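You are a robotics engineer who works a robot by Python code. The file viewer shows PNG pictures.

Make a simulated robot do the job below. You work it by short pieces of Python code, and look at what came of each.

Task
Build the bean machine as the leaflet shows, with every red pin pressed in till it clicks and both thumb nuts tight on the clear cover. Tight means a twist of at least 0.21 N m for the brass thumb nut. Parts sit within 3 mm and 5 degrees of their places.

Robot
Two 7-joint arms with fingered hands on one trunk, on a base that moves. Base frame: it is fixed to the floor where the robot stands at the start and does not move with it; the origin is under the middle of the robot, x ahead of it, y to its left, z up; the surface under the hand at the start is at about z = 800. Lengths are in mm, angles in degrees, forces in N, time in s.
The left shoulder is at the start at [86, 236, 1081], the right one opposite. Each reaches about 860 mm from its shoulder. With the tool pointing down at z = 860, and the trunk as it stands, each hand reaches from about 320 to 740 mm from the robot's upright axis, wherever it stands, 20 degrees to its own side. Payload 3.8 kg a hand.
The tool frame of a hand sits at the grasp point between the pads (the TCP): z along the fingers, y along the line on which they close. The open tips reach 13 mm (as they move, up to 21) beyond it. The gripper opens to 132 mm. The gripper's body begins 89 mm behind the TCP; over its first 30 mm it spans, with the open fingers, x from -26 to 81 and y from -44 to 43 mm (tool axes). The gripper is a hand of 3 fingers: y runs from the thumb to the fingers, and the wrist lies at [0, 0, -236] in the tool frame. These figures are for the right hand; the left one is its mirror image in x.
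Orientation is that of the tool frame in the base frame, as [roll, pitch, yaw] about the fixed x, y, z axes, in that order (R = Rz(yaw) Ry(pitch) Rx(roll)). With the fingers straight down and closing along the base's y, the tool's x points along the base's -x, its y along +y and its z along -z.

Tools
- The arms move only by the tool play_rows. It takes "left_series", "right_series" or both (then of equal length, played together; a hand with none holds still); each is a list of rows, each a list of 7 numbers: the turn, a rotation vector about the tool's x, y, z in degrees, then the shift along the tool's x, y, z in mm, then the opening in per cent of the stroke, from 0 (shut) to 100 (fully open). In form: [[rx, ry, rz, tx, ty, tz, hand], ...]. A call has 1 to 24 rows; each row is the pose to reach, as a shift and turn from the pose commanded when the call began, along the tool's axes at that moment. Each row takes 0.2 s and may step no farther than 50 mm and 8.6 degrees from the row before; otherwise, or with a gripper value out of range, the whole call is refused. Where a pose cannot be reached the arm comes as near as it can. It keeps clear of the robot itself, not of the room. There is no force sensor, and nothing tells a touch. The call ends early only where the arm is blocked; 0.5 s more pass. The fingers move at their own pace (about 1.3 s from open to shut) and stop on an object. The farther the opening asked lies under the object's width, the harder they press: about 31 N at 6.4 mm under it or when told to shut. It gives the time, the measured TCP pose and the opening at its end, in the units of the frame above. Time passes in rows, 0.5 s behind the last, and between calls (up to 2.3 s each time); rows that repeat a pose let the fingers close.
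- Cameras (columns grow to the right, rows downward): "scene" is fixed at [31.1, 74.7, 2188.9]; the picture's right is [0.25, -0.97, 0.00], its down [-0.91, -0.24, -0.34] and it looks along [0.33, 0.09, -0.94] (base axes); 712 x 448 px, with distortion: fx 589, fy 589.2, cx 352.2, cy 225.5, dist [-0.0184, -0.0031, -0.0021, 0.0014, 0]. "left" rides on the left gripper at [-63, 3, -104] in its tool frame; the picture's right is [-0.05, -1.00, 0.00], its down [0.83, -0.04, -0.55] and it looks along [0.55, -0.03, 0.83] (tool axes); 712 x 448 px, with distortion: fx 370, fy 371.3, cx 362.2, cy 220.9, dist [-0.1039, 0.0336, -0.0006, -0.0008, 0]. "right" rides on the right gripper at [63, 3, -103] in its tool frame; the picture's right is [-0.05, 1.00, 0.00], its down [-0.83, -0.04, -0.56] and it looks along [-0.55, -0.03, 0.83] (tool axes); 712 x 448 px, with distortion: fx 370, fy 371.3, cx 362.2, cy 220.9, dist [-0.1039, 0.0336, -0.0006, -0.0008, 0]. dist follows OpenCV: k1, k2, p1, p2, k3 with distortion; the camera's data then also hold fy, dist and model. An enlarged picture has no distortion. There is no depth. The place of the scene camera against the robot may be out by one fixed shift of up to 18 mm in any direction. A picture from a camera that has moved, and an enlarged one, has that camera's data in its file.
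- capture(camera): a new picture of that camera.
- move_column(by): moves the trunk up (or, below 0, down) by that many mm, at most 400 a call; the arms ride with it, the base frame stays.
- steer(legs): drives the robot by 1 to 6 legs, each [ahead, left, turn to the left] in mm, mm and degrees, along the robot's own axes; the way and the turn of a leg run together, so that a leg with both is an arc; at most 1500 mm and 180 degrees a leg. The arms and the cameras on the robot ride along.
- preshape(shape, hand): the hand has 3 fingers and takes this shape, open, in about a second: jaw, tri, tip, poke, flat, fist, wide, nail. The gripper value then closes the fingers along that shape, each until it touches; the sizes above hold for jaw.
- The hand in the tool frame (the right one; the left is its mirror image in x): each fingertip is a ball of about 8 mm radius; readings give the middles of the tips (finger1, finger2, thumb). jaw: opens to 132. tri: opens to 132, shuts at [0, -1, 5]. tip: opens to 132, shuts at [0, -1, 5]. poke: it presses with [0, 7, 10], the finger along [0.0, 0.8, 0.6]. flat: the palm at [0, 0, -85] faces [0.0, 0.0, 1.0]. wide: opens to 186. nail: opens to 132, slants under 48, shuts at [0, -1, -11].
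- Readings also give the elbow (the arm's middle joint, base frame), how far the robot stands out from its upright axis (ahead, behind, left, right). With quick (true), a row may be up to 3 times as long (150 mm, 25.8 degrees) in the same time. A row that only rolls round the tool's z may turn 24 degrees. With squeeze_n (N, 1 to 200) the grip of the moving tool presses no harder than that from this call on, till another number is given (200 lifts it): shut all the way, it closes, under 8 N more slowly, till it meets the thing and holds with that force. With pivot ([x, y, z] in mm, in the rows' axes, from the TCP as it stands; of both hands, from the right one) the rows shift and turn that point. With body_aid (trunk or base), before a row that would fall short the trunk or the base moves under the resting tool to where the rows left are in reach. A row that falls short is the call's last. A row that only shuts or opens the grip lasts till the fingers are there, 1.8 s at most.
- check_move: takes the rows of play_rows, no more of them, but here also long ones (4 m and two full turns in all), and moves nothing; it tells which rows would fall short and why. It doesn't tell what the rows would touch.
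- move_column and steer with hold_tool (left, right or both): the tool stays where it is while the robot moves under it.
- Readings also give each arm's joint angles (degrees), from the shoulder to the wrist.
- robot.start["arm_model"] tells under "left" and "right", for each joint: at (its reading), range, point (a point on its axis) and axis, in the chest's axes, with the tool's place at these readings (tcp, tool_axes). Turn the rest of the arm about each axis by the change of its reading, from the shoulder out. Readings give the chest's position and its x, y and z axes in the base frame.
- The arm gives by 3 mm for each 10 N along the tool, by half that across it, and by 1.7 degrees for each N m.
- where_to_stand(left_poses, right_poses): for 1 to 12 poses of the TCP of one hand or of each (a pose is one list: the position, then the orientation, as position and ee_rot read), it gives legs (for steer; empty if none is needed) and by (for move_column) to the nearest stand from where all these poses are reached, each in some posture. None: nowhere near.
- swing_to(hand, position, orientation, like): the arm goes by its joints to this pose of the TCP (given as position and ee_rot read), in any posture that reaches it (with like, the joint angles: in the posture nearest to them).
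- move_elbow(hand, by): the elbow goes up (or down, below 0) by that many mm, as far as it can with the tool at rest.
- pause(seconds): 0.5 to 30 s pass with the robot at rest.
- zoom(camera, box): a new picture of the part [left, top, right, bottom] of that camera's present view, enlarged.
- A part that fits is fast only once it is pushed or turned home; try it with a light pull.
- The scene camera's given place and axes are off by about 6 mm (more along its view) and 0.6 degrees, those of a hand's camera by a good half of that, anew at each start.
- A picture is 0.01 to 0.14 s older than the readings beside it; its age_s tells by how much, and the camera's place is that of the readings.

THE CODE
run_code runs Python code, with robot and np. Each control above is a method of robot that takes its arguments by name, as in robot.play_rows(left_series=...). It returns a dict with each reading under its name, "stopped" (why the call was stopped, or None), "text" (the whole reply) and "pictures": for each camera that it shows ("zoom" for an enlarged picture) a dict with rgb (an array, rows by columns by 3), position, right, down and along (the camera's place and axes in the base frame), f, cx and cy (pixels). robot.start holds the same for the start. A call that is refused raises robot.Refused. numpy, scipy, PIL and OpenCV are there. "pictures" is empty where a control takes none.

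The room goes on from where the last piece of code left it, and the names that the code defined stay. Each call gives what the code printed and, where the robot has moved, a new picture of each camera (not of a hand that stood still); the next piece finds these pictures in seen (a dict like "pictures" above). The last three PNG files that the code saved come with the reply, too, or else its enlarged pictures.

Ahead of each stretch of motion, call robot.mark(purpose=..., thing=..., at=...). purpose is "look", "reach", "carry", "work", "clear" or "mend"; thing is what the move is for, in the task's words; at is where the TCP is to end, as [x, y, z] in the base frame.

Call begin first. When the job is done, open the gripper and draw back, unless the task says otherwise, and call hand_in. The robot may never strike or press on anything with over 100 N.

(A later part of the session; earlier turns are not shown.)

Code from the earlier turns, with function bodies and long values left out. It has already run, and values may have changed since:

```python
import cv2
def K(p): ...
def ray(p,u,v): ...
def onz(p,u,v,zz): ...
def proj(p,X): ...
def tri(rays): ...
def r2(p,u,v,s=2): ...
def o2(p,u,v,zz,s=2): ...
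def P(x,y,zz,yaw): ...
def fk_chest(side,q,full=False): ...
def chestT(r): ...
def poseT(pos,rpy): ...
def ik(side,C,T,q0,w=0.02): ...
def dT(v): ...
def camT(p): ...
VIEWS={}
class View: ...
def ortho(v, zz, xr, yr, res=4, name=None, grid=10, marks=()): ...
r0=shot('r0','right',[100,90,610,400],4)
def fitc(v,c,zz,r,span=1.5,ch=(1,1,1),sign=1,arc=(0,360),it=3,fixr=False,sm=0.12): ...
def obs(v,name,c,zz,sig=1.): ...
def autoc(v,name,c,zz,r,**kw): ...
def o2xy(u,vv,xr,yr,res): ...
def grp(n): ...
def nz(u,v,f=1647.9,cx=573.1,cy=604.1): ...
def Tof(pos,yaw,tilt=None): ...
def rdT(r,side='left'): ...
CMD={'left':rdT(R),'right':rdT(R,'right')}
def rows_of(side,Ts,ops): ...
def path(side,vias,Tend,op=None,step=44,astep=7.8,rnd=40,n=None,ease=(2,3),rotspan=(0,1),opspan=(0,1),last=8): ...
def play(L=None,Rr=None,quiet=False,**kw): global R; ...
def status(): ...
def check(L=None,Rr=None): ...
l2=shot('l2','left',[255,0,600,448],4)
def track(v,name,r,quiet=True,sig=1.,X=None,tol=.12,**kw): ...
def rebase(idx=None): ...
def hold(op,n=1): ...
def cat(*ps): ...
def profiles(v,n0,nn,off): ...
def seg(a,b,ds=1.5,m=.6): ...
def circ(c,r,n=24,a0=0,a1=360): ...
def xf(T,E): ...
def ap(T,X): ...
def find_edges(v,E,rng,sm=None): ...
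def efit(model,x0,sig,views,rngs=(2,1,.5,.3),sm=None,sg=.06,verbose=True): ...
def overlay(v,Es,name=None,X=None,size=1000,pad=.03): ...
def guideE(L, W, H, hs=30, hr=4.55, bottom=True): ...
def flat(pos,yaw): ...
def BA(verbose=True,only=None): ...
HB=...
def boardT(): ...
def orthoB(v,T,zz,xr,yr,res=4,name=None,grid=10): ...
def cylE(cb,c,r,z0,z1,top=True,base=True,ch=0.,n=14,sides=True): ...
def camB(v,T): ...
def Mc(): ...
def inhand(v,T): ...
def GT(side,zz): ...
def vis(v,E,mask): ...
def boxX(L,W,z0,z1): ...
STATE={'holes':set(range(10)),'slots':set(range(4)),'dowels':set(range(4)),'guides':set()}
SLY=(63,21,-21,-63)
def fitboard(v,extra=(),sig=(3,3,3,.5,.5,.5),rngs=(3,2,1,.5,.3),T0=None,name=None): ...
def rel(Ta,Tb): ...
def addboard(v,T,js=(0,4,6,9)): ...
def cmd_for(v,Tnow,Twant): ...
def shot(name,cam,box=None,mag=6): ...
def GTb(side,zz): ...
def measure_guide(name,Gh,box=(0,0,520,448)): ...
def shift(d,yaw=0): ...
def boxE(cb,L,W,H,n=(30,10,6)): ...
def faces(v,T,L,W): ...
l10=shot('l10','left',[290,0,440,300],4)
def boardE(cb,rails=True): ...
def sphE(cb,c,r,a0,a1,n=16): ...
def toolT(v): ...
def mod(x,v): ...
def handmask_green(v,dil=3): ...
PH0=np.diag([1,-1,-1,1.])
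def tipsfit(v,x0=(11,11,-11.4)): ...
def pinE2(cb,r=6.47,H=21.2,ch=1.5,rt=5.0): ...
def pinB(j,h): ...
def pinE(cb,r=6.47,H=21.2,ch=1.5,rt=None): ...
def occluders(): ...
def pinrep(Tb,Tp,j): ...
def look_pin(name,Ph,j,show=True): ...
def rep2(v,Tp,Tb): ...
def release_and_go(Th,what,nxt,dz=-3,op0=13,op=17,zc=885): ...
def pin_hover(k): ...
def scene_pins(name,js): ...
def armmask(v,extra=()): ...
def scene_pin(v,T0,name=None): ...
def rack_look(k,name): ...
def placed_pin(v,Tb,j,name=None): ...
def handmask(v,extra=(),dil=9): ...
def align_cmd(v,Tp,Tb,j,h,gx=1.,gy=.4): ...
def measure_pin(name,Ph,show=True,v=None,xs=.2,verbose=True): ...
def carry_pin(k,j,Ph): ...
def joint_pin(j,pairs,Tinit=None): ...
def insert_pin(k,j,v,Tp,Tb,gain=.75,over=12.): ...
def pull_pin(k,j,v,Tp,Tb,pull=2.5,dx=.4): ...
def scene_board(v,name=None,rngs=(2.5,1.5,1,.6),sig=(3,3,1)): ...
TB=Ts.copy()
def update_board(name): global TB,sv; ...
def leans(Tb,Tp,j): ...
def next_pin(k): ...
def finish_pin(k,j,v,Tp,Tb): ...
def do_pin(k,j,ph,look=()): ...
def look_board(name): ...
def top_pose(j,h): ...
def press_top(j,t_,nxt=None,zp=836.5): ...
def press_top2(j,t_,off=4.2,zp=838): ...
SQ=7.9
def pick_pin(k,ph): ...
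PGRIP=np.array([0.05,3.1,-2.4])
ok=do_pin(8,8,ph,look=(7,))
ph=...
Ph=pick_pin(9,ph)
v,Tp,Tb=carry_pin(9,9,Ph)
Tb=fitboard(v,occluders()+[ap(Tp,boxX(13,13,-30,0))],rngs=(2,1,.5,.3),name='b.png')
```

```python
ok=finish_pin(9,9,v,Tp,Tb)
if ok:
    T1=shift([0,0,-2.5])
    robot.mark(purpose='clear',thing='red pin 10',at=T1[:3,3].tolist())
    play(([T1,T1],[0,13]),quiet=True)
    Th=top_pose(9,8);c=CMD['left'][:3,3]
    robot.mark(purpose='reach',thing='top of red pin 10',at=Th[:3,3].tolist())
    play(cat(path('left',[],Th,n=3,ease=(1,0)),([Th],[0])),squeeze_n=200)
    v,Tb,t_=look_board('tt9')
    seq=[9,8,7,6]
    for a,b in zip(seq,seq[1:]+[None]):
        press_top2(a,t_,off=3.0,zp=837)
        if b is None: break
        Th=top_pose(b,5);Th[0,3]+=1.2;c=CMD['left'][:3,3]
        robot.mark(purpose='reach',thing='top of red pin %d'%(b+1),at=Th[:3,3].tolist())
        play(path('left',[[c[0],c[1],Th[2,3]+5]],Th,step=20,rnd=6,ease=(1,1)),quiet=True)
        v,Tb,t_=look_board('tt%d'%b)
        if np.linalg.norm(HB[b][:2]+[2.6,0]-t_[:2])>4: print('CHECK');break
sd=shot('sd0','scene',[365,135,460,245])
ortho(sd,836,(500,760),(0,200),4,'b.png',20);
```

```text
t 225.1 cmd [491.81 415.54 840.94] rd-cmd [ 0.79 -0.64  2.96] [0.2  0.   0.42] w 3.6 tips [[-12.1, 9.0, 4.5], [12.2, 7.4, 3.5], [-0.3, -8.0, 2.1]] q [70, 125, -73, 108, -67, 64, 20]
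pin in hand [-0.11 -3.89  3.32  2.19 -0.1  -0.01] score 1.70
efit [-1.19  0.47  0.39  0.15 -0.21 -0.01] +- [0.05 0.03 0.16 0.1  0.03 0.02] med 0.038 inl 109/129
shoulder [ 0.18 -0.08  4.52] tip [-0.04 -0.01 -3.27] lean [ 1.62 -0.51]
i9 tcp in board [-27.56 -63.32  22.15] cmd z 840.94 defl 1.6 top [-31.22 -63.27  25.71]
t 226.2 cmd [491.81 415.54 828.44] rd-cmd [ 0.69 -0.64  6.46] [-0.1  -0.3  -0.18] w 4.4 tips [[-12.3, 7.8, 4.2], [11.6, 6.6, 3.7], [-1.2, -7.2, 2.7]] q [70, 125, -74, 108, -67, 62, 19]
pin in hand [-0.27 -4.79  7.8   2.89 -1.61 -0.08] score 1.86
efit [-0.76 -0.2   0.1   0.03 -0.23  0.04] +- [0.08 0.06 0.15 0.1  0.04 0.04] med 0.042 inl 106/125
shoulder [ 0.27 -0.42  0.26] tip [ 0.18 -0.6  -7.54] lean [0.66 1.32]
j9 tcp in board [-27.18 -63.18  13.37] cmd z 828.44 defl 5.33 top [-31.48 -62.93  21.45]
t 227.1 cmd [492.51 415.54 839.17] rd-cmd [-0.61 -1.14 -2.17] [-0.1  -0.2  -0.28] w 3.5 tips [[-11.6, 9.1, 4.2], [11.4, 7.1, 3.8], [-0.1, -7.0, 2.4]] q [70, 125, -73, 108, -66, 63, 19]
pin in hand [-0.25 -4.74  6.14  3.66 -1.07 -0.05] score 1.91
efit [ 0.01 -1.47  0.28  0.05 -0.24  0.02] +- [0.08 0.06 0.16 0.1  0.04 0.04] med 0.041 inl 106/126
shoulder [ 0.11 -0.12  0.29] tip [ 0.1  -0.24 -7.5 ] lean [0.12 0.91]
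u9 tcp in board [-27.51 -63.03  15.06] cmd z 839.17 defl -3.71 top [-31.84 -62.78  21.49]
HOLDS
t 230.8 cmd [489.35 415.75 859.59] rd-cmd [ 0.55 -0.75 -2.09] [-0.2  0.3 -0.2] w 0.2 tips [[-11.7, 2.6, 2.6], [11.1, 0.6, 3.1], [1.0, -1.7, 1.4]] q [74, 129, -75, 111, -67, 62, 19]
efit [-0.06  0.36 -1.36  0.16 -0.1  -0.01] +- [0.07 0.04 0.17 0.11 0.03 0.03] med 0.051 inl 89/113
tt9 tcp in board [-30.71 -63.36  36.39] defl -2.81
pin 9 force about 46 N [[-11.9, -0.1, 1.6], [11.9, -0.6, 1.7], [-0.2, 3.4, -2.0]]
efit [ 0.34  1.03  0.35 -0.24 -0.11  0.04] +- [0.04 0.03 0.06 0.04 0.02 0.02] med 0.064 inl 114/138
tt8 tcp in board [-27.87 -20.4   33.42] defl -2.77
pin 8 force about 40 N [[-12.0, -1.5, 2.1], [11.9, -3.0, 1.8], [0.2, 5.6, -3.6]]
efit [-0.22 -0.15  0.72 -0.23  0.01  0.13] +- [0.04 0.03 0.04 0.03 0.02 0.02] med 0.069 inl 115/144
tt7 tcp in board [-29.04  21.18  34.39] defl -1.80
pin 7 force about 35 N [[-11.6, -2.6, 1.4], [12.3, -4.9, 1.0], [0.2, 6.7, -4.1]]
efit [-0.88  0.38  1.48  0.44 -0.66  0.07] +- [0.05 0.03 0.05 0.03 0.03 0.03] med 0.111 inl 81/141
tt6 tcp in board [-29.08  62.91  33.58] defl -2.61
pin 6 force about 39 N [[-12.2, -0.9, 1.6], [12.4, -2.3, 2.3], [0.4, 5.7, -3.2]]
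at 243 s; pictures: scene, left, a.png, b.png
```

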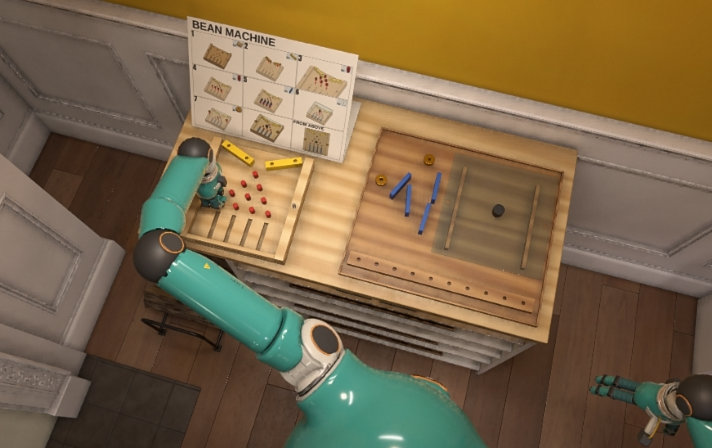

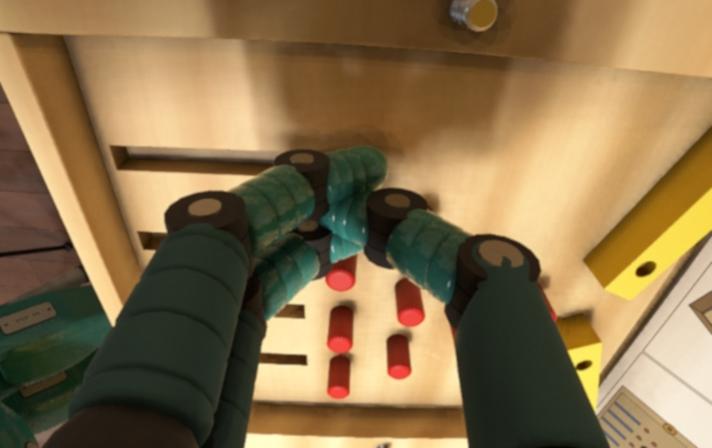

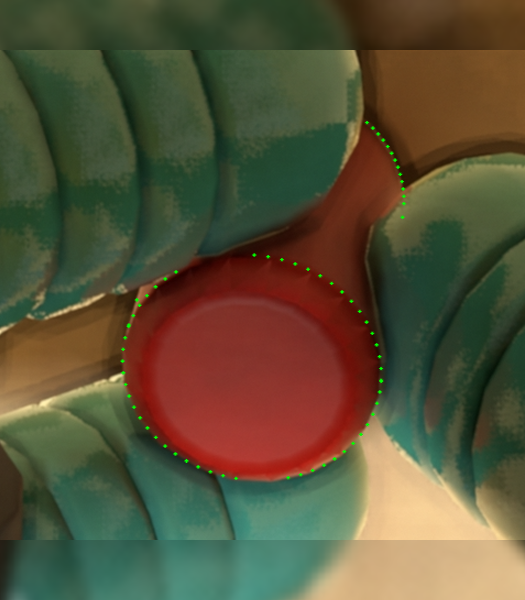

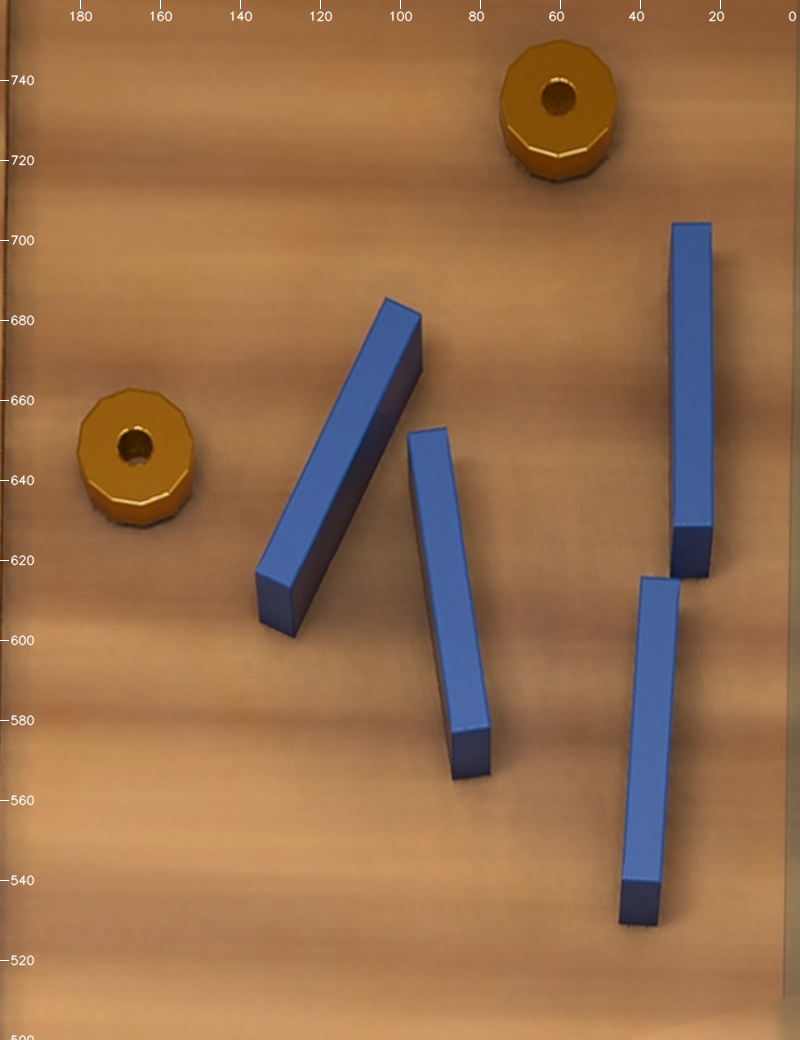

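```python
DV={}
for k,(c,hd) in {1:((648.5,115),-25.5),2:((614.5,87.5),8.3),3:((665.5,27),0),4:((577,37.5),-3.7)}.items():
    T0=flat([*c,838.5],180+hd)
    vs=[sd]+([l10] if False else [])
    mod=lambda x,v:xf(T0@dT([x[0],x[1],0,0,0,x[2]]),boxE(faces(v,T0,76,10),x[3],x[4],x[5],n=(24,6,6)))
    x,_=efit(mod,[0,0,0,76,10,31],[3,3,3,1,.5,3],vs,rngs=(2,1.5,1,.6),sg=.1);DV[k]=T0@dT([x[0],x[1],0,0,0,x[2]]);print(k,DV[k][:3,3],180+hd+x[2])
T0=DV[2]
mod=lambda x,v:xf(T0@dT([x[0],x[1],x[6],0,0,x[2]]),boxE(faces(v,T0,76,10),x[3],x[4],x[5],n=(24,6,6))[(slice(None) if v is not l2 else slice(0,60))])
x,_=efit(mod,[0,0,0,76,10,31,0],[3,3,3,1,.5,3,2],[sd,r0,l2],rngs=(3,2,1.5,1,.6),sg=.1)
vk=VIEWS['k9'];cb=Mc()[:3,3]
for uv,xx in (((240,156),-22.5),((458,203),-10.5),((147,213),-23),((558,262),-11)):
    n=cv2.undistortPoints(np.array([[uv]],float),K(vk.full),np.array(vk.full['dist']))[0,0];r_=Mc()[:3,:3]@np.r_[n,1];print(uv,cb+r_*(xx-cb[0])/r_[0])
```

```text
efit [ 0.35 -0.42  0.   75.84  9.96 30.02] +- [0.06 0.03 0.06 0.11 0.05 0.22] med 0.031 inl 101/108
1 [648.37 115.53 838.5 ] 154.50149879487745
efit [ 0.37 -0.42  0.07 75.78 10.07 30.25] +- [0.06 0.03 0.06 0.13 0.05 0.33] med 0.028 inl 85/108
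2 [614.08  87.87 838.5 ] 188.3728121553695
efit [ 0.17 -0.05  0.3  75.89 10.13 30.06] +- [0.06 0.03 0.07 0.13 0.06 0.33] med 0.065 inl 75/108
3 [665.33  27.05 838.5 ] 180.2999686097964
efit [ 0.14  0.02  0.13 75.93 10.06 30.19] +- [0.07 0.03 0.06 0.14 0.06 0.35] med 0.026 inl 77/78
4 [576.86  37.49 838.5 ] 176.43086531518742
efit [-0.06 -0.02  0.07 75.82 10.04 30.23 -0.19] +- [0.06 0.02 0.04 0.11 0.03 0.23 0.06] med 0.040 inl 221/276
(240, 156) [-22.5   31.53 -17.64]
(458, 203) [-10.5  -29.7  -17.01]
(147, 213) [-23.    42.14 -47.83]
(558, 262) [-11.   -48.12 -43.46]
at 243 s; pictures: none, as the robot has not moved
```

```python
def finger_spheres(yb):
    S=[]
    for x,s_ in ((-12,1),(12,1),(0,-1)):
        for t in np.linspace(0,1,7): S.append([x,s_*(yb+12.5*t),5-21*t,8+2.5*t*t])
    return np.array(S)
def box_dist(T,L,W,H,X):
    q=np.abs(ap(np.linalg.inv(T),X)+[0,0,H/2])-[L/2,W/2,H/2];return np.linalg.norm(np.maximum(q,0),axis=1)+np.minimum(q.max(1),0)
FLIP=np.diag([1,-1,-1,1.])
def clear(Tt,yb,others):
    S=finger_spheres(yb);X=ap(Tt,S[:,:3]);return min((box_dist(T,76,10,30,X)-S[:,3]).min() for T in others)
for k,rest in ((2,(1,3,4)),(4,(1,2,3)),(1,(3,4)),(3,(4,))):
    print(k,[(off,round(float(clear(DV[k]@dT([off,0,-3,0,0,0])@FLIP,17.5,[DV[j] for j in rest])),1)) for off in (0,4,6,8,10)])
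def slotB(j,h=0): return flat([-89.95,SLY[j],30.2-10.9+h],180)
print([round(float(clear(slotB(1)@dT([0,0,-3,0,0,0])@FLIP,yb,[slotB(0),slotB(2)])),1) for yb in (13,16,18,20)])
```

```text
2 [(0, -0.2), (4, 1.6), (6, 2.5), (8, 3.5), (10, 4.4)]
4 [(0, 7.6), (4, 7.0), (6, 6.6), (8, 6.3), (10, 6.0)]
1 [(0, 43.5), (4, 43.9), (6, 44.1), (8, 44.5), (10, 44.9)]
3 [(0, 30.4), (4, 26.4), (6, 24.4), (8, 22.5), (10, 20.5)]
[6.8, 4.5, 3.1, 1.4]
at 243 s; pictures: none, as the robot has not moved
```

```python
DOFF={2:7,1:0,3:0,4:0};DGZ=3.2
def div_hover(k): return DV[k]@dT([DOFF[k],0,18,0,0,0])@FLIP
Th=div_hover(2);Th[2,3]+=1;c=CMD['left'][:3,3]
robot.mark(purpose='reach',thing='blue divider 1',at=Th[:3,3].tolist())
play(path('left',[[c[0],c[1],895],[Th[0,3]-4,Th[1,3]+12,892]],Th,rnd=25,op=13.5,opspan=(.15,.4),rotspan=(.1,.9),ease=(3,3)),squeeze_n=20)
def divE(end=True):
    E=[seg([-38,-5,0],[38,-5,0],36),seg([38,-5,0],[38,5,0],8),seg([38,5,0],[-38,5,0],36),seg([-38,5,0],[-38,-5,0],8)]
    if end: E+=[seg([-38,-5,-30.2],[-38,5,-30.2],12),seg([-38,-5,0],[-38,-5,-30.2],16),seg([-38,5,0],[-38,5,-30.2],16)]
    return np.vstack(E)
def fit_div(v,T0,sig,rngs=(3,2,1.2,.7,.4,.3),name='a.png'):
    E=divE();E=E[vis(v,xf(T0,E),np.zeros((448,712),np.uint8))]
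    x,sd=efit(lambda x,v:xf(T0@dT(x),E),np.zeros(6),sig,[v],rngs=rngs,sg=.05);T=T0@dT(x)
    if name: overlay(v,[xf(T,E)],name,size=900,pad=.05)
    print('divider in hand',rel(FLIP,inhand(v,T)));return T
v=shot('dk2','left',[305,20,420,290],5);Td=fit_div(v,DV[2],[3,3,2,.3,.3,2])
update_board('sb10');sv.coverX(ap(TB,HB),6,pad=8)
for j in range(10): pinrep(TB,scene_pin(sv,TB@pinB(j,0)),j)
```

```text
t 247.3 cmd [607.15  86.85 857.5 ] rd-cmd [ 0.85 -0.55 -0.5 ] [-0.08 -0.11  0.13] w 17.0 tips [[-12.1, 16.5, 4.9], [11.4, 16.5, 5.1], [0.0, -16.9, 3.7]] q [94, 74, -60, 96, -89, 92, -18]
efit [ 0.43  0.98 -0.97  0.04 -0.08  0.06] +- [0.03 0.01 0.08 0.09 0.07 0.03] med 0.033 inl 132/132
divider in hand [ -6.27   1.66 -17.27  -0.07  -0.09   0.16]
efit [-0.01  0.    0.  ] +- [0.03 0.02 0.01] med 0.055 inl 219/300
board moved [-0.01  0.    0.  ]
shoulder [0.09 0.13 0.02] tip [ 0.42  0.17 -7.77] lean [-2.44 -0.31]
shoulder [0.07 0.13 0.02] tip [ 0.4   0.19 -7.77] lean [-2.46 -0.43]
shoulder [-0.11  0.01  0.01] tip [ 0.11 -0.   -7.79] lean [-1.64  0.09]
shoulder [0.28 0.26 0.01] tip [ 0.51  0.34 -7.79] lean [-1.68 -0.57]
shoulder [0.35 0.27 0.  ] tip [ 0.5   0.31 -7.79] lean [-1.12 -0.32]
shoulder [ 1.35 -0.15  0.03] tip [ 1.69 -0.32 -7.77] lean [-2.49  1.27]
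shoulder [0.25 0.28 0.01] tip [ 0.45  0.35 -7.79] lean [-1.44 -0.49]
shoulder [0.2  0.36 0.02] tip [ 0.56  0.41 -7.77] lean [-2.7 -0.3]
shoulder [0.24 0.25 0.  ] tip [ 0.36  0.32 -7.79] lean [-0.93 -0.52]
shoulder [-0.64  1.12  0.  ] tip [-0.69  1.2  -7.8 ] lean [ 0.38 -0.62]
at 247 s; pictures: scene, left, a.png
```

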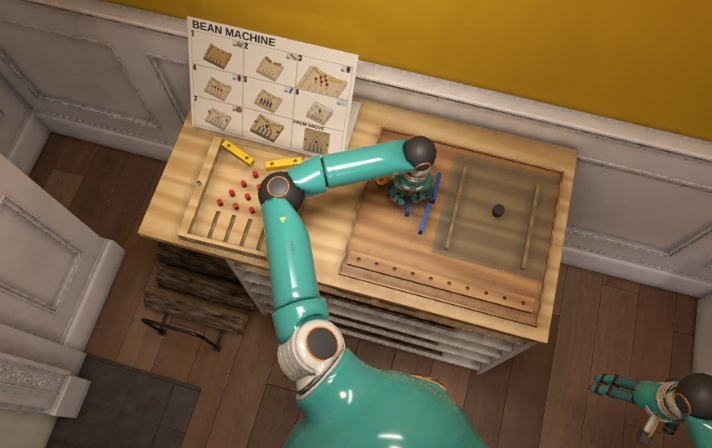

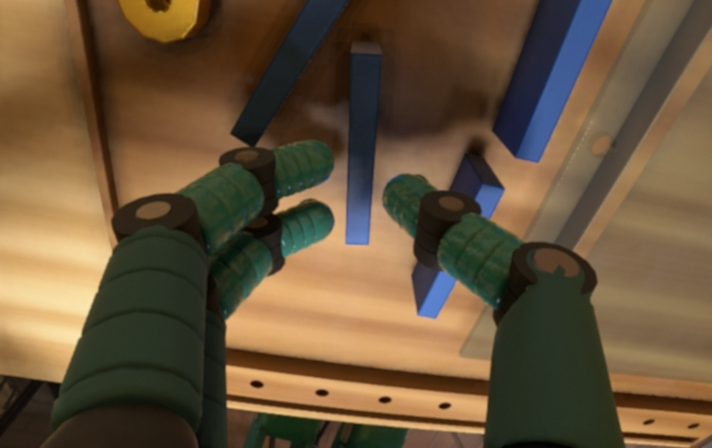

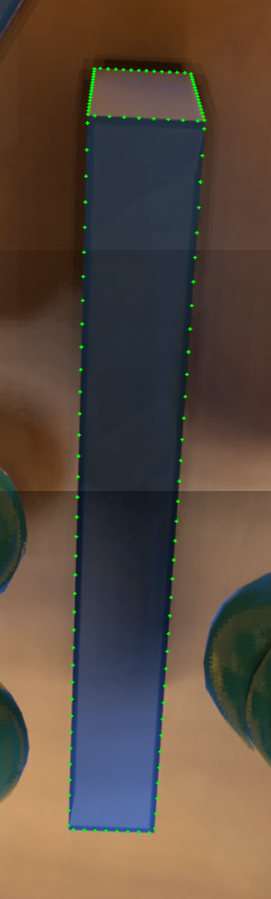

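```python
def pick_div(n,k,v,Td):
    ph=inhand(v,Td)[:3,3];Tg=CMD['left']@dT([.7*(ph[0]+DOFF[k]),.8*(ph[1]+.2),ph[2]+DGZ,0,0,0])
    robot.mark(purpose='reach',thing='blue divider %d'%n,at=Tg[:3,3].tolist())
    p=path('left',[[*Tg[:2,3],CMD['left'][2,3]-6]],Tg,n=3,ease=(0,1),rnd=3)
    play(cat(p,([Tg],[0])),squeeze_n=20)
    v=shot('dg%d'%k,'left',[310,30,410,310],5);T=fit_div(v,toolT(v)@FLIP@dT([-DOFF[k],0,DGZ,0,0,0]),[2,2,2,3,2,2]);return inhand(v,T)
def div_occ(): return [ap(TB@slotB(j),boxX(76,10,-19.3,0)) for j in STATE['divs']]
STATE['divs']=set();_occ=occluders
def occluders(): return _occ()+div_occ()
def boardE2(cb):
    E=[boardE0(cb)]
    for j in STATE['pins']:
        d=cb[:2]-HB[j][:2];a=np.degrees(np.arctan2(d[1],d[0]))
    return np.vstack(E)
def look_div(name,Dh,j,name2=None):
    v=shot(name,'left',[310,30,410,310],5);Td=fit_div(v,toolT(v)@Dh,[1.5,1.5,1.5,3,2,2],rngs=(2,1.2,.7,.4,.3));ex=occluders()+[ap(Td,boxX(76,10,-30,0))]
    mask=handmask(v,ex);E=xf(TB,boardE(camB(v,TB)));uv=v.px(E[vis(v,E,mask),:3]);cand=[(x0,y0) for x0 in np.linspace(0,534,7) for y0 in np.linspace(0,336,7)]
    for _ in range(12):
        n=[((uv[:,0]>x0+4)&(uv[:,0]<x0+174)&(uv[:,1]>y0+4)&(uv[:,1]<y0+108)) for x0,y0 in cand];i=int(np.argmax([a.sum() for a in n]))
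        if n[i].sum()<4: break
        v.add([*cand[i],cand[i][0]+178,cand[i][1]+112]);uv=uv[~n[i]]
    Tb=fitboard(v,ex,rngs=(3,2,1,.5,.3),name=name2);divrep(v,Td,Tb,j);return v,Td,Tb
def divrep(v,Td,Tb,j):
    D=np.linalg.inv(Tb@slotB(j))@Td;b=ap(np.linalg.inv(Tb)@Td,[[-38,0,-30.2],[38,0,-30.2]])-[[-89.95+38,SLY[j],0],[-89.95-38,SLY[j],0]]
    t_=ap(np.linalg.inv(Tb),toolT(v)[:3,3]);print('bottom ends off',b[0],b[1],'rot',rel(np.eye(4),D)[3:],'defl %.2f'%(t_[2]-v.cmd[2,3]+820.4));return b
def carry_div(n,j,Dh,roll=0.):
    P_=Dh@dT([0,0,-8,roll,0,0])@dT([0,0,8,0,0,0])
    Th=TB@slotB(j,10.9+4.5)@np.linalg.inv(P_);Th[:3,3]+=[.3,-.2,1.8];c=CMD['left'][:3,3]
    robot.mark(purpose='carry',thing='blue divider %d'%n,at=Th[:3,3].tolist())
    play(path('left',[[c[0],c[1],900],[Th[0,3]+5,Th[1,3]-10,900]],Th,rnd=28,rotspan=(.15,.85),ease=(3,3)))
    return look_div('dh%d'%n,P_,j,'b.png')
Dh=pick_div(1,2,v,Td)
v,Td,Tb=carry_div(1,0,Dh)
```

```text
t 249.5 cmd [606.81  85.62 837.03] rd-cmd [ 2.29 -0.52  0.57] [-0.18 -0.13  0.13] w 6.7 tips [[-11.6, 10.4, 4.6], [11.7, 9.8, 4.8], [-0.5, -11.0, 3.7]] q [92, 73, -61, 96, -91, 90, -18]
efit [ 0.29  0.65 -0.18  2.25 -0.35  1.03] +- [0.03 0.01 0.07 0.09 0.07 0.03] med 0.018 inl 127/132
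divider in hand [-6.71  0.65  3.02  2.25 -0.37  1.02]
t 253.3 cmd [421.12 542.05 853.86] rd-cmd [ 1.88 -1.35 -1.66] [-0.05  0.33  0.14] w 6.7 tips [[-11.6, 10.4, 4.6], [11.7, 9.8, 4.8], [-0.5, -11.0, 3.7]] q [81, 140, -96, 104, -64, 57, -95]
efit [-0.39 -0.08  0.38  1.32  0.4   0.01] +- [0.03 0.01 0.09 0.12 0.08 0.03] med 0.036 inl 110/132
divider in hand [-7.1   0.54  3.39  3.56  0.03  1.06]
efit [ 0.39 -0.74 -0.32  0.15 -0.1   0.05] +- [0.04 0.07 0.12 0.04 0.07 0.04] med 0.047 inl 113/128
bottom ends off [ 1.06 -0.81  3.69] [ 1.06 -0.89  3.76] rot [ 1.63 -0.05  0.06] defl -2.91
at 253 s; pictures: scene, left, a.png, b.png
```

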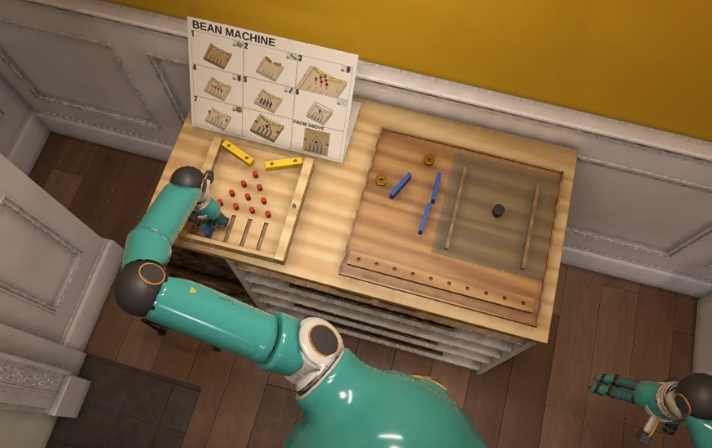

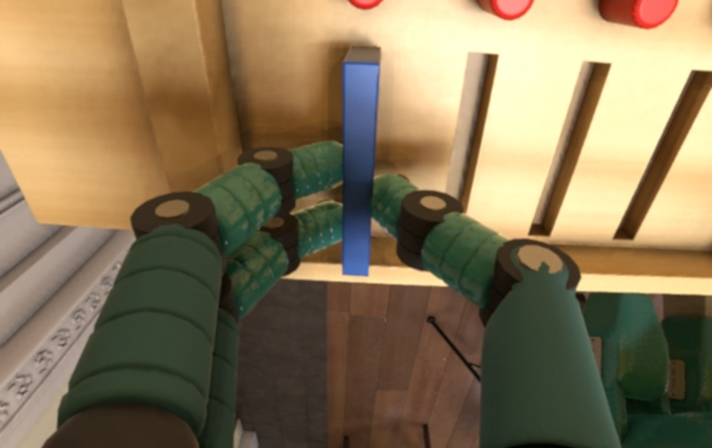

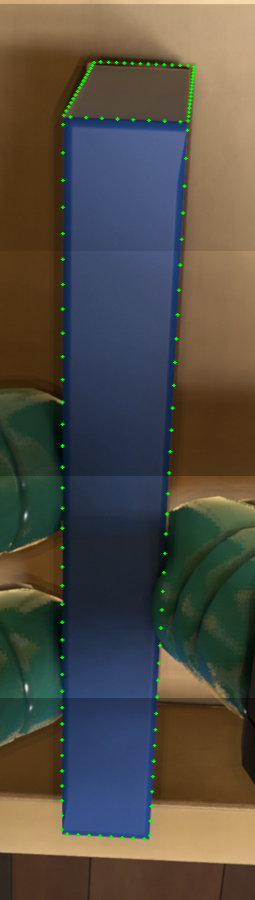

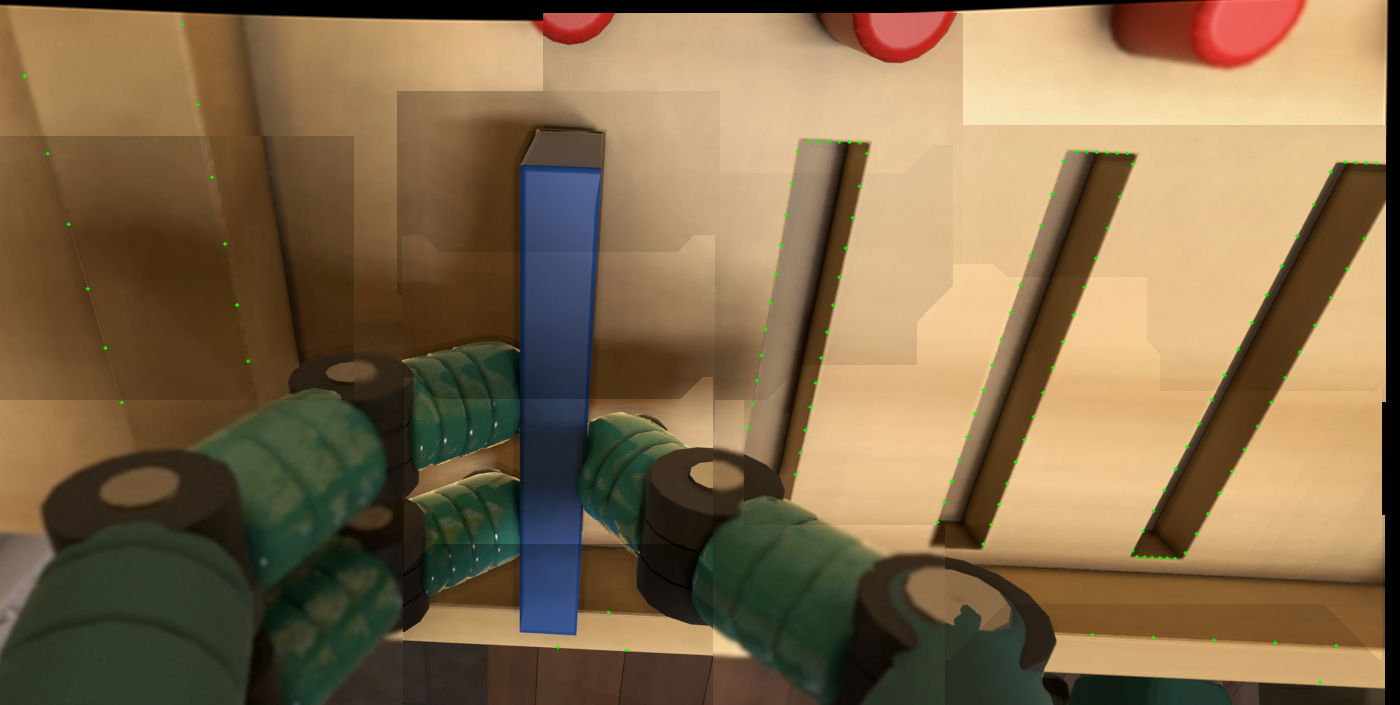

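```python
def div_align(v,Td,Tb,j,h,shrink=.35,rot=1.):
    D=np.linalg.inv(Tb)@Td;b=ap(D,[0,0,-30.2])-[-89.95,SLY[j],0];n=np.linalg.norm(b[:2]);rem=b[:2]*min(1,shrink/max(n,1e-6)) if n>.5 else b[:2]*.6
    W=slotB(j,10.9+h);e=rel(W,D)
    W=W@dT([0,0,-30.2,*(e[3:]*(1-rot))])@dT([0,0,30.2,0,0,0]);W[:2,3]+=rem
    return cmd_for(v,Td,Tb@W)
Tn=div_align(v,Td,Tb,0,1.5,shrink=.45);print(rel(CMD['left'],Tn))
play(path('left',[],Tn,n=2,ease=(0,0)))
v,Td,Tb=look_div('dh1b',inhand(v,Td),0)
```

```text
[ 0.73 -0.28  2.19 -1.63 -0.02  0.05]
t 254.0 cmd [420.4  541.86 851.66] rd-cmd [ 2.7  -2.26 -1.16] [-0.18  0.26  0.19] w 6.7 tips [[-11.6, 10.4, 4.6], [11.7, 9.8, 4.8], [-0.5, -11.0, 3.7]] q [80, 140, -95, 106, -66, 56, -93]
efit [ 0.14 -0.01 -0.46 -0.82 -0.5   0.01] +- [0.03 0.01 0.07 0.09 0.07 0.03] med 0.017 inl 128/132
divider in hand [-6.96  0.57  2.93  2.75 -0.48  1.04]
efit [ 0.41  0.25  0.22  0.25 -0.15  0.19] +- [0.05 0.08 0.14 0.04 0.08 0.05] med 0.045 inl 104/113
bottom ends off [ 1.15 -0.27  1.53] [ 1.15 -0.28  2.1 ] rot [-0.77 -0.43  0.01] defl -2.15
at 254 s; pictures: scene, a.png
```

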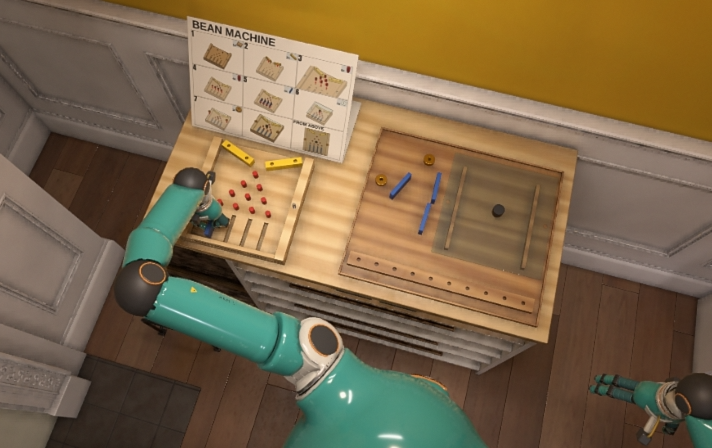

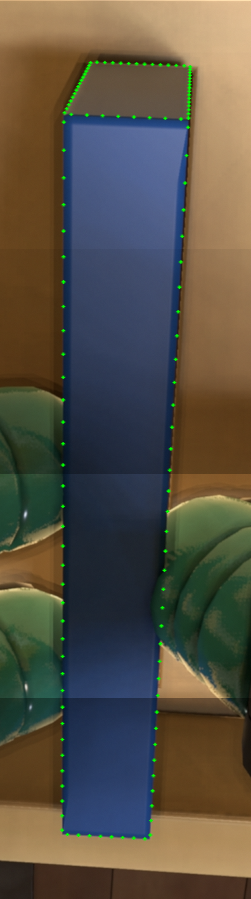

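```python
play(([shift(TB[:3,:3]@np.array([-1.0,.1,-.5]))],[0]))
v,Td,Tb=look_div('dh1c',inhand(v,Td),0)
```

```text
t 254.6 cmd [419.4  541.95 851.16] rd-cmd [ 0.6  -1.05 -0.76] [-0.18  0.26  0.19] w 7.0 tips [[-11.6, 10.4, 4.6], [11.7, 9.8, 4.8], [-0.5, -11.0, 3.7]] q [80, 140, -96, 106, -66, 56, -93]
efit [-0.    0.06 -0.1  -0.28 -0.01 -0.07] +- [0.03 0.01 0.08 0.1  0.08 0.03] med 0.024 inl 125/132
divider in hand [-6.97  0.64  2.84  2.46 -0.48  0.97]
efit [ 1.08  0.02  0.78  0.27 -0.1   0.13] +- [0.04 0.08 0.14 0.04 0.08 0.04] med 0.037 inl 97/112
bottom ends off [-0.63  1.06  0.7 ] [-0.63  1.09  1.2 ] rot [-1.08 -0.38 -0.02] defl -2.42
at 255 s; pictures: scene, a.png
```

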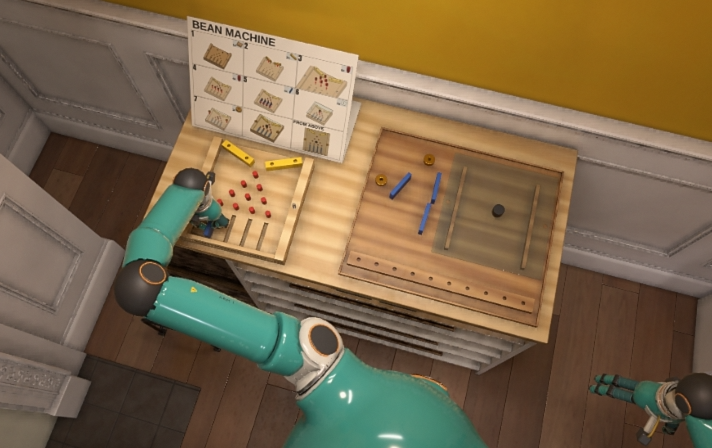

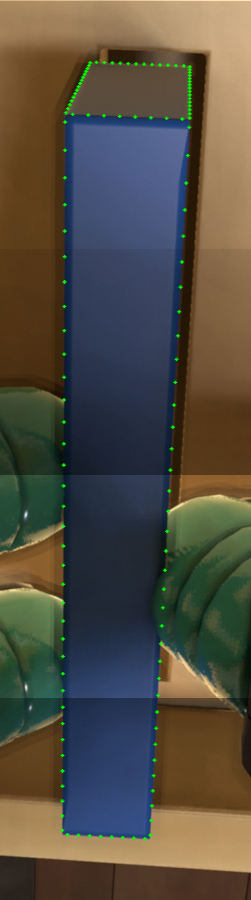

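```python
Bx=TB[:3,:3]
rows=[(0,-.1,-2.0),(.15,-.8,-2.3),(.35,-1.4,-2.6),(.9,-1.2,-3.0),(.6,-1.0,-4.8)]
robot.mark(purpose='work',thing='blue divider 1 into its slot',at=shift([0,0,-13])[:3,3].tolist())
play(([shift(Bx@np.array(r)) for r in rows],[0]*5))
v,Td,Tb=look_div('dh1d',inhand(v,Td),0)
```

```text
t 255.9 cmd [420.01 540.96 846.36] rd-cmd [ 3.09 -0.86 -2.16] [-0.18  0.26  0.19] w 6.9 tips [[-11.3, 9.9, 5.2], [11.7, 9.8, 4.8], [-0.1, -11.0, 4.4]] q [80, 139, -96, 106, -66, 55, -93]
efit [-0.09  0.06  0.66 -0.12 -0.19 -0.05] +- [0.03 0.01 0.08 0.1  0.08 0.03] med 0.019 inl 122/132
divider in hand [-7.06  0.67  3.49  2.35 -0.67  0.91]
efit [ 0.64  0.4   0.55  0.06 -0.1   0.1 ] +- [0.04 0.07 0.13 0.04 0.08 0.04] med 0.045 inl 103/120
bottom ends off [ 0.32  0.25 -3.89] [ 0.32  0.33 -3.01] rot [-1.25 -0.66 -0.06] defl -2.66
at 256 s; pictures: scene, left, a.png
```

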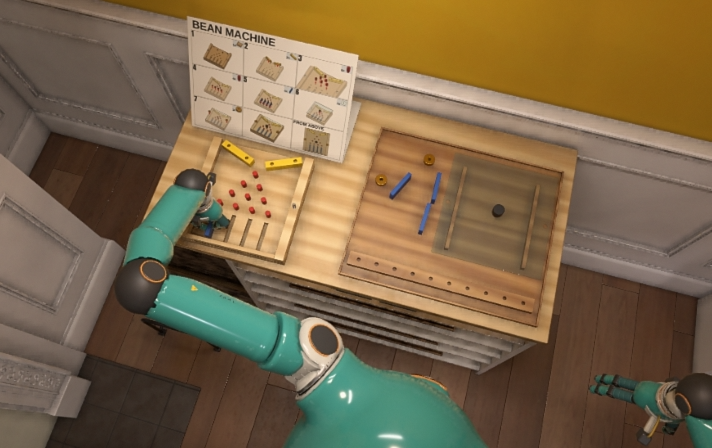

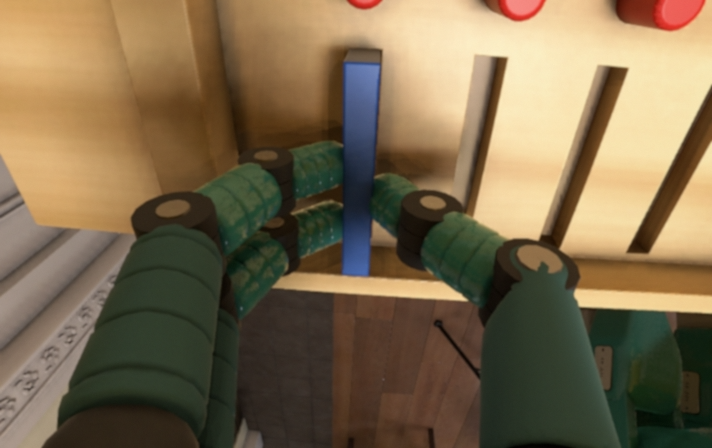

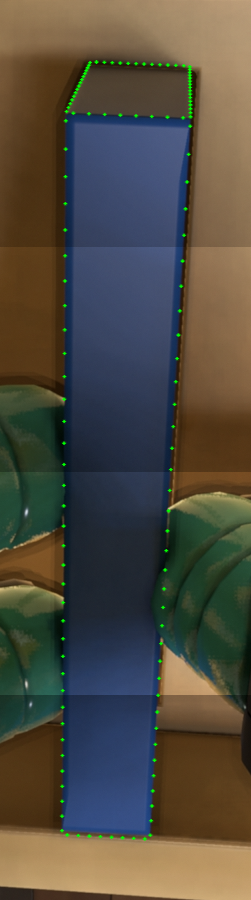

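```python
play(path('left',[],shift([-.2,0,-13.0]),n=4,ease=(0,1)))
v,Td,Tb=look_div('dh1e',inhand(v,Td),0)
```

```text
t 256.9 cmd [419.81 540.96 833.36] rd-cmd [0.89 0.04 5.04] [ 0.21 -0.15  0.19] w 7.4 tips [[-12.4, 10.9, 5.2], [11.7, 9.8, 4.8], [-0.8, -11.3, 3.6]] q [79, 139, -97, 106, -66, 53, -93]
efit [ 0.13 -0.34  0.14  1.77 -0.32  0.04] +- [0.03 0.01 0.08 0.12 0.08 0.04] med 0.030 inl 112/132
divider in hand [-6.93  0.32  3.62  4.12 -0.99  0.93]
efit [-0.3  -0.4   1.85  0.15 -0.34  0.27] +- [0.12 0.1  0.2  0.05 0.14 0.06] med 0.050 inl 87/95
bottom ends off [  0.02   0.04 -10.14] [ 0.03  0.3  -9.05] rot [ 0.34 -0.82 -0.19] defl 4.03
at 257 s; pictures: scene, left, a.png
```

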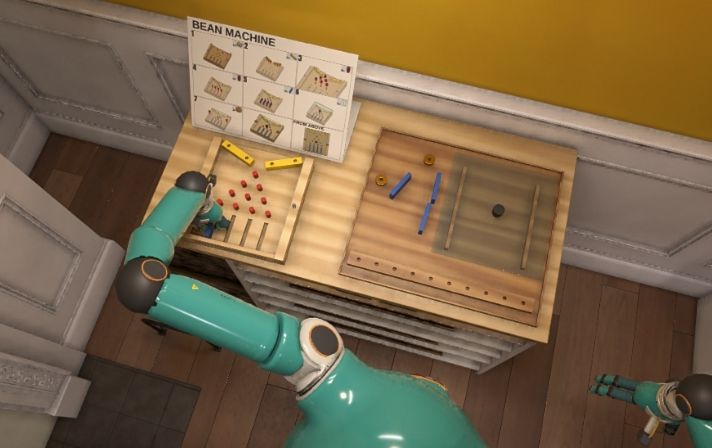

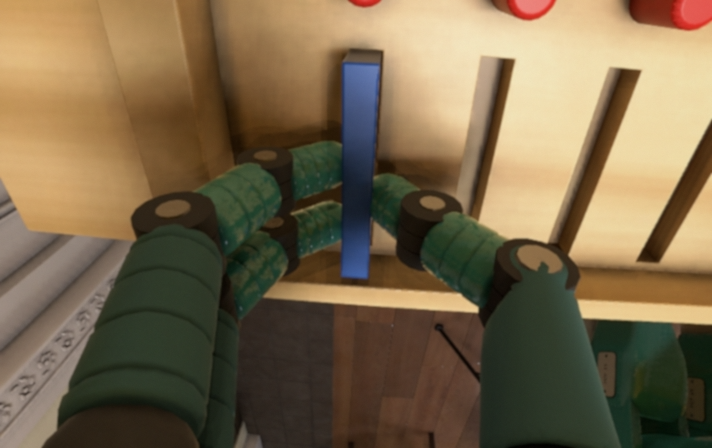

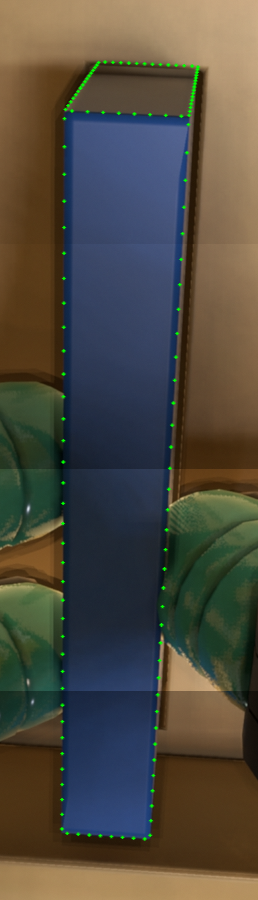

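```python
def next_div(n,j,k,nxtname=None):
    STATE['slots']-={j};STATE['divs'].add(j)
    T1=shift([0,0,5.0])
    robot.mark(purpose='clear',thing='blue divider %d'%n,at=T1[:3,3].tolist())
    play(([T1,T1],[0,13.5]),quiet=True)
    if k is None: return
    Th=div_hover(k);Th[2,3]+=1;c=CMD['left'][:3,3]
    robot.mark(purpose='reach',thing='blue divider %d'%(n+1),at=Th[:3,3].tolist())
    play(path('left',[[c[0],c[1],892],[Th[0,3]-5,Th[1,3]+12,890]],Th,rnd=25,rotspan=(.1,.9),ease=(2,3)))
    v=shot('dk%d'%k,'left',[305,20,420,290],5);Td=fit_div(v,DV[k],[3,3,2,.3,.3,2]);update_board('sbd%d'%n);return v,Td
v,Td=next_div(1,0,1)
orthoB(sv,TB,20.5,(-145,80),(-125,125),4,'b.png',20);
```

```text
t 261.8 cmd [648.37 115.53 857.5 ] rd-cmd [ 1.73 -0.63 -1.  ] [-0.31  0.04 -0.  ] w 18.6 tips [[-12.1, 16.0, 4.0], [11.6, 17.1, 5.0], [0.4, -18.2, 4.1]] q [95, 74, -62, 85, -89, 91, -62]
efit [-1.49 -0.   -1.39  0.05 -0.02  0.03] +- [0.03 0.01 0.08 0.09 0.07 0.03] med 0.019 inl 132/132
divider in hand [  0.46   1.96 -16.89  -0.33  -0.14   0.01]
efit [-0.01  0.01 -0.  ] +- [0.03 0.02 0.01] med 0.059 inl 180/253
board moved [-0.01  0.01 -0.  ]
at 262 s; pictures: scene, left, a.png, b.png
```

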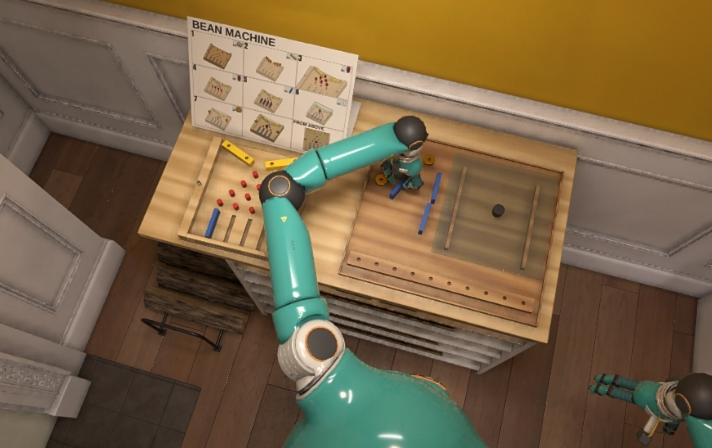

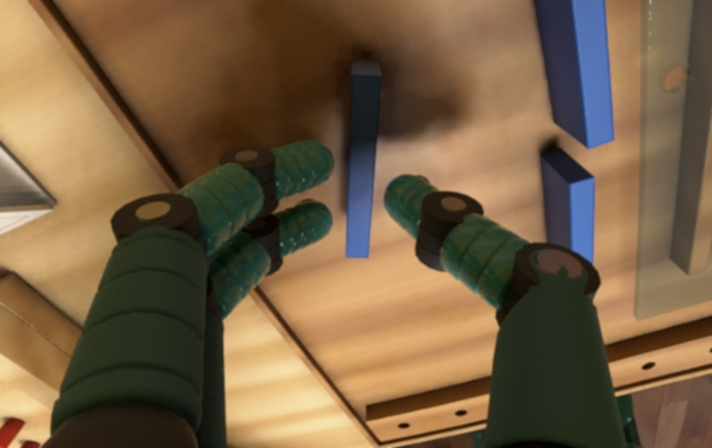

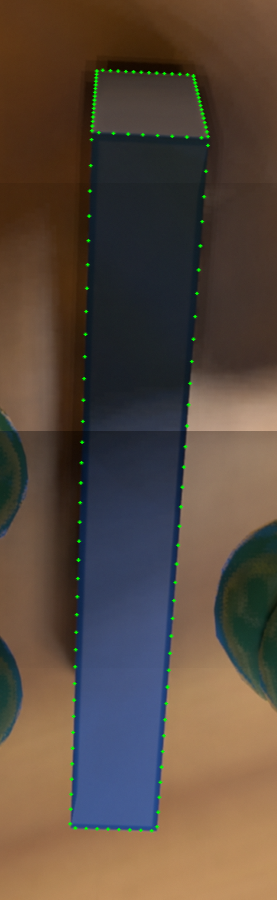

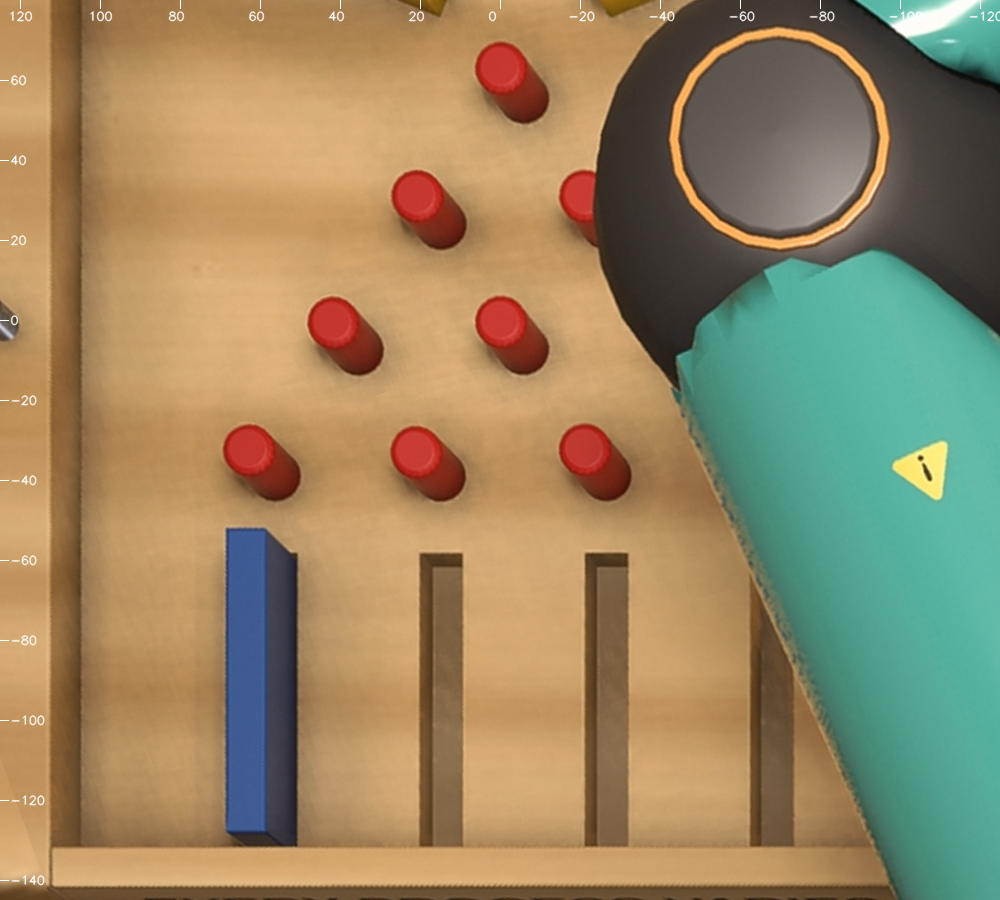

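```python
def carry_div(n,j,Dh,roll=0.4):
    P_=Dh@dT([0,0,-8,roll,0,0])@dT([0,0,8,0,0,0])
    Th=TB@slotB(j,10.9+3.8)@dT([0,0,-30.2,0,-.6,0])@dT([0,0,30.2,0,0,0])@np.linalg.inv(P_);Th[:3,3]+=[-.5,.3,2.0];c=CMD['left'][:3,3]
    robot.mark(purpose='carry',thing='blue divider %d'%n,at=Th[:3,3].tolist())
    play(path('left',[[c[0],c[1],900],[Th[0,3]+5,Th[1,3]-10,900]],Th,rnd=28,rotspan=(.15,.85),ease=(3,3)))
    return look_div('dh%d'%n,P_,j,'b.png')
Dh=pick_div(2,1,v,Td)
v,Td,Tb=carry_div(2,1,Dh)
```

```text
t 263.8 cmd [647.47 114.39 837.41] rd-cmd [ 1.63 -0.99 -0.41] [-0.36 -0.05 -0.  ] w 7.8 tips [[-11.6, 10.7, 4.6], [12.1, 10.2, 4.1], [-0.2, -10.9, 3.5]] q [93, 73, -63, 86, -90, 89, -62]
efit [ 0.36  1.03 -0.75  0.99 -0.11  0.79] +- [0.03 0.01 0.08 0.1  0.07 0.03] med 0.020 inl 125/132
divider in hand [ 0.36  1.03  2.45  0.99 -0.11  0.79]
t 267.2 cmd [428.03 500.77 853.96] rd-cmd [-0.53 -0.27 -0.76] [-0.08 -0.01 -0.  ] w 7.7 tips [[-11.6, 10.7, 4.6], [12.1, 10.2, 4.1], [-0.2, -10.9, 3.5]] q [80, 139, -92, 110, -66, 58, -88]
efit [-0.43 -0.25  1.44  0.84 -0.44  0.12] +- [0.03 0.02 0.09 0.1  0.08 0.04] med 0.027 inl 118/132
divider in hand [-0.06  0.68  3.89  2.22 -0.55  0.9 ]
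efit [ 0.2   0.48  0.07  0.1  -0.02  0.08] +- [0.04 0.06 0.11 0.04 0.07 0.04] med 0.024 inl 82/104
bottom ends off [-0.94  1.34  3.47] [-0.93  1.21  4.96] rot [ 1.1  -1.12  0.1 ] defl -3.02
at 267 s; pictures: scene, left, a.png, b.png
```

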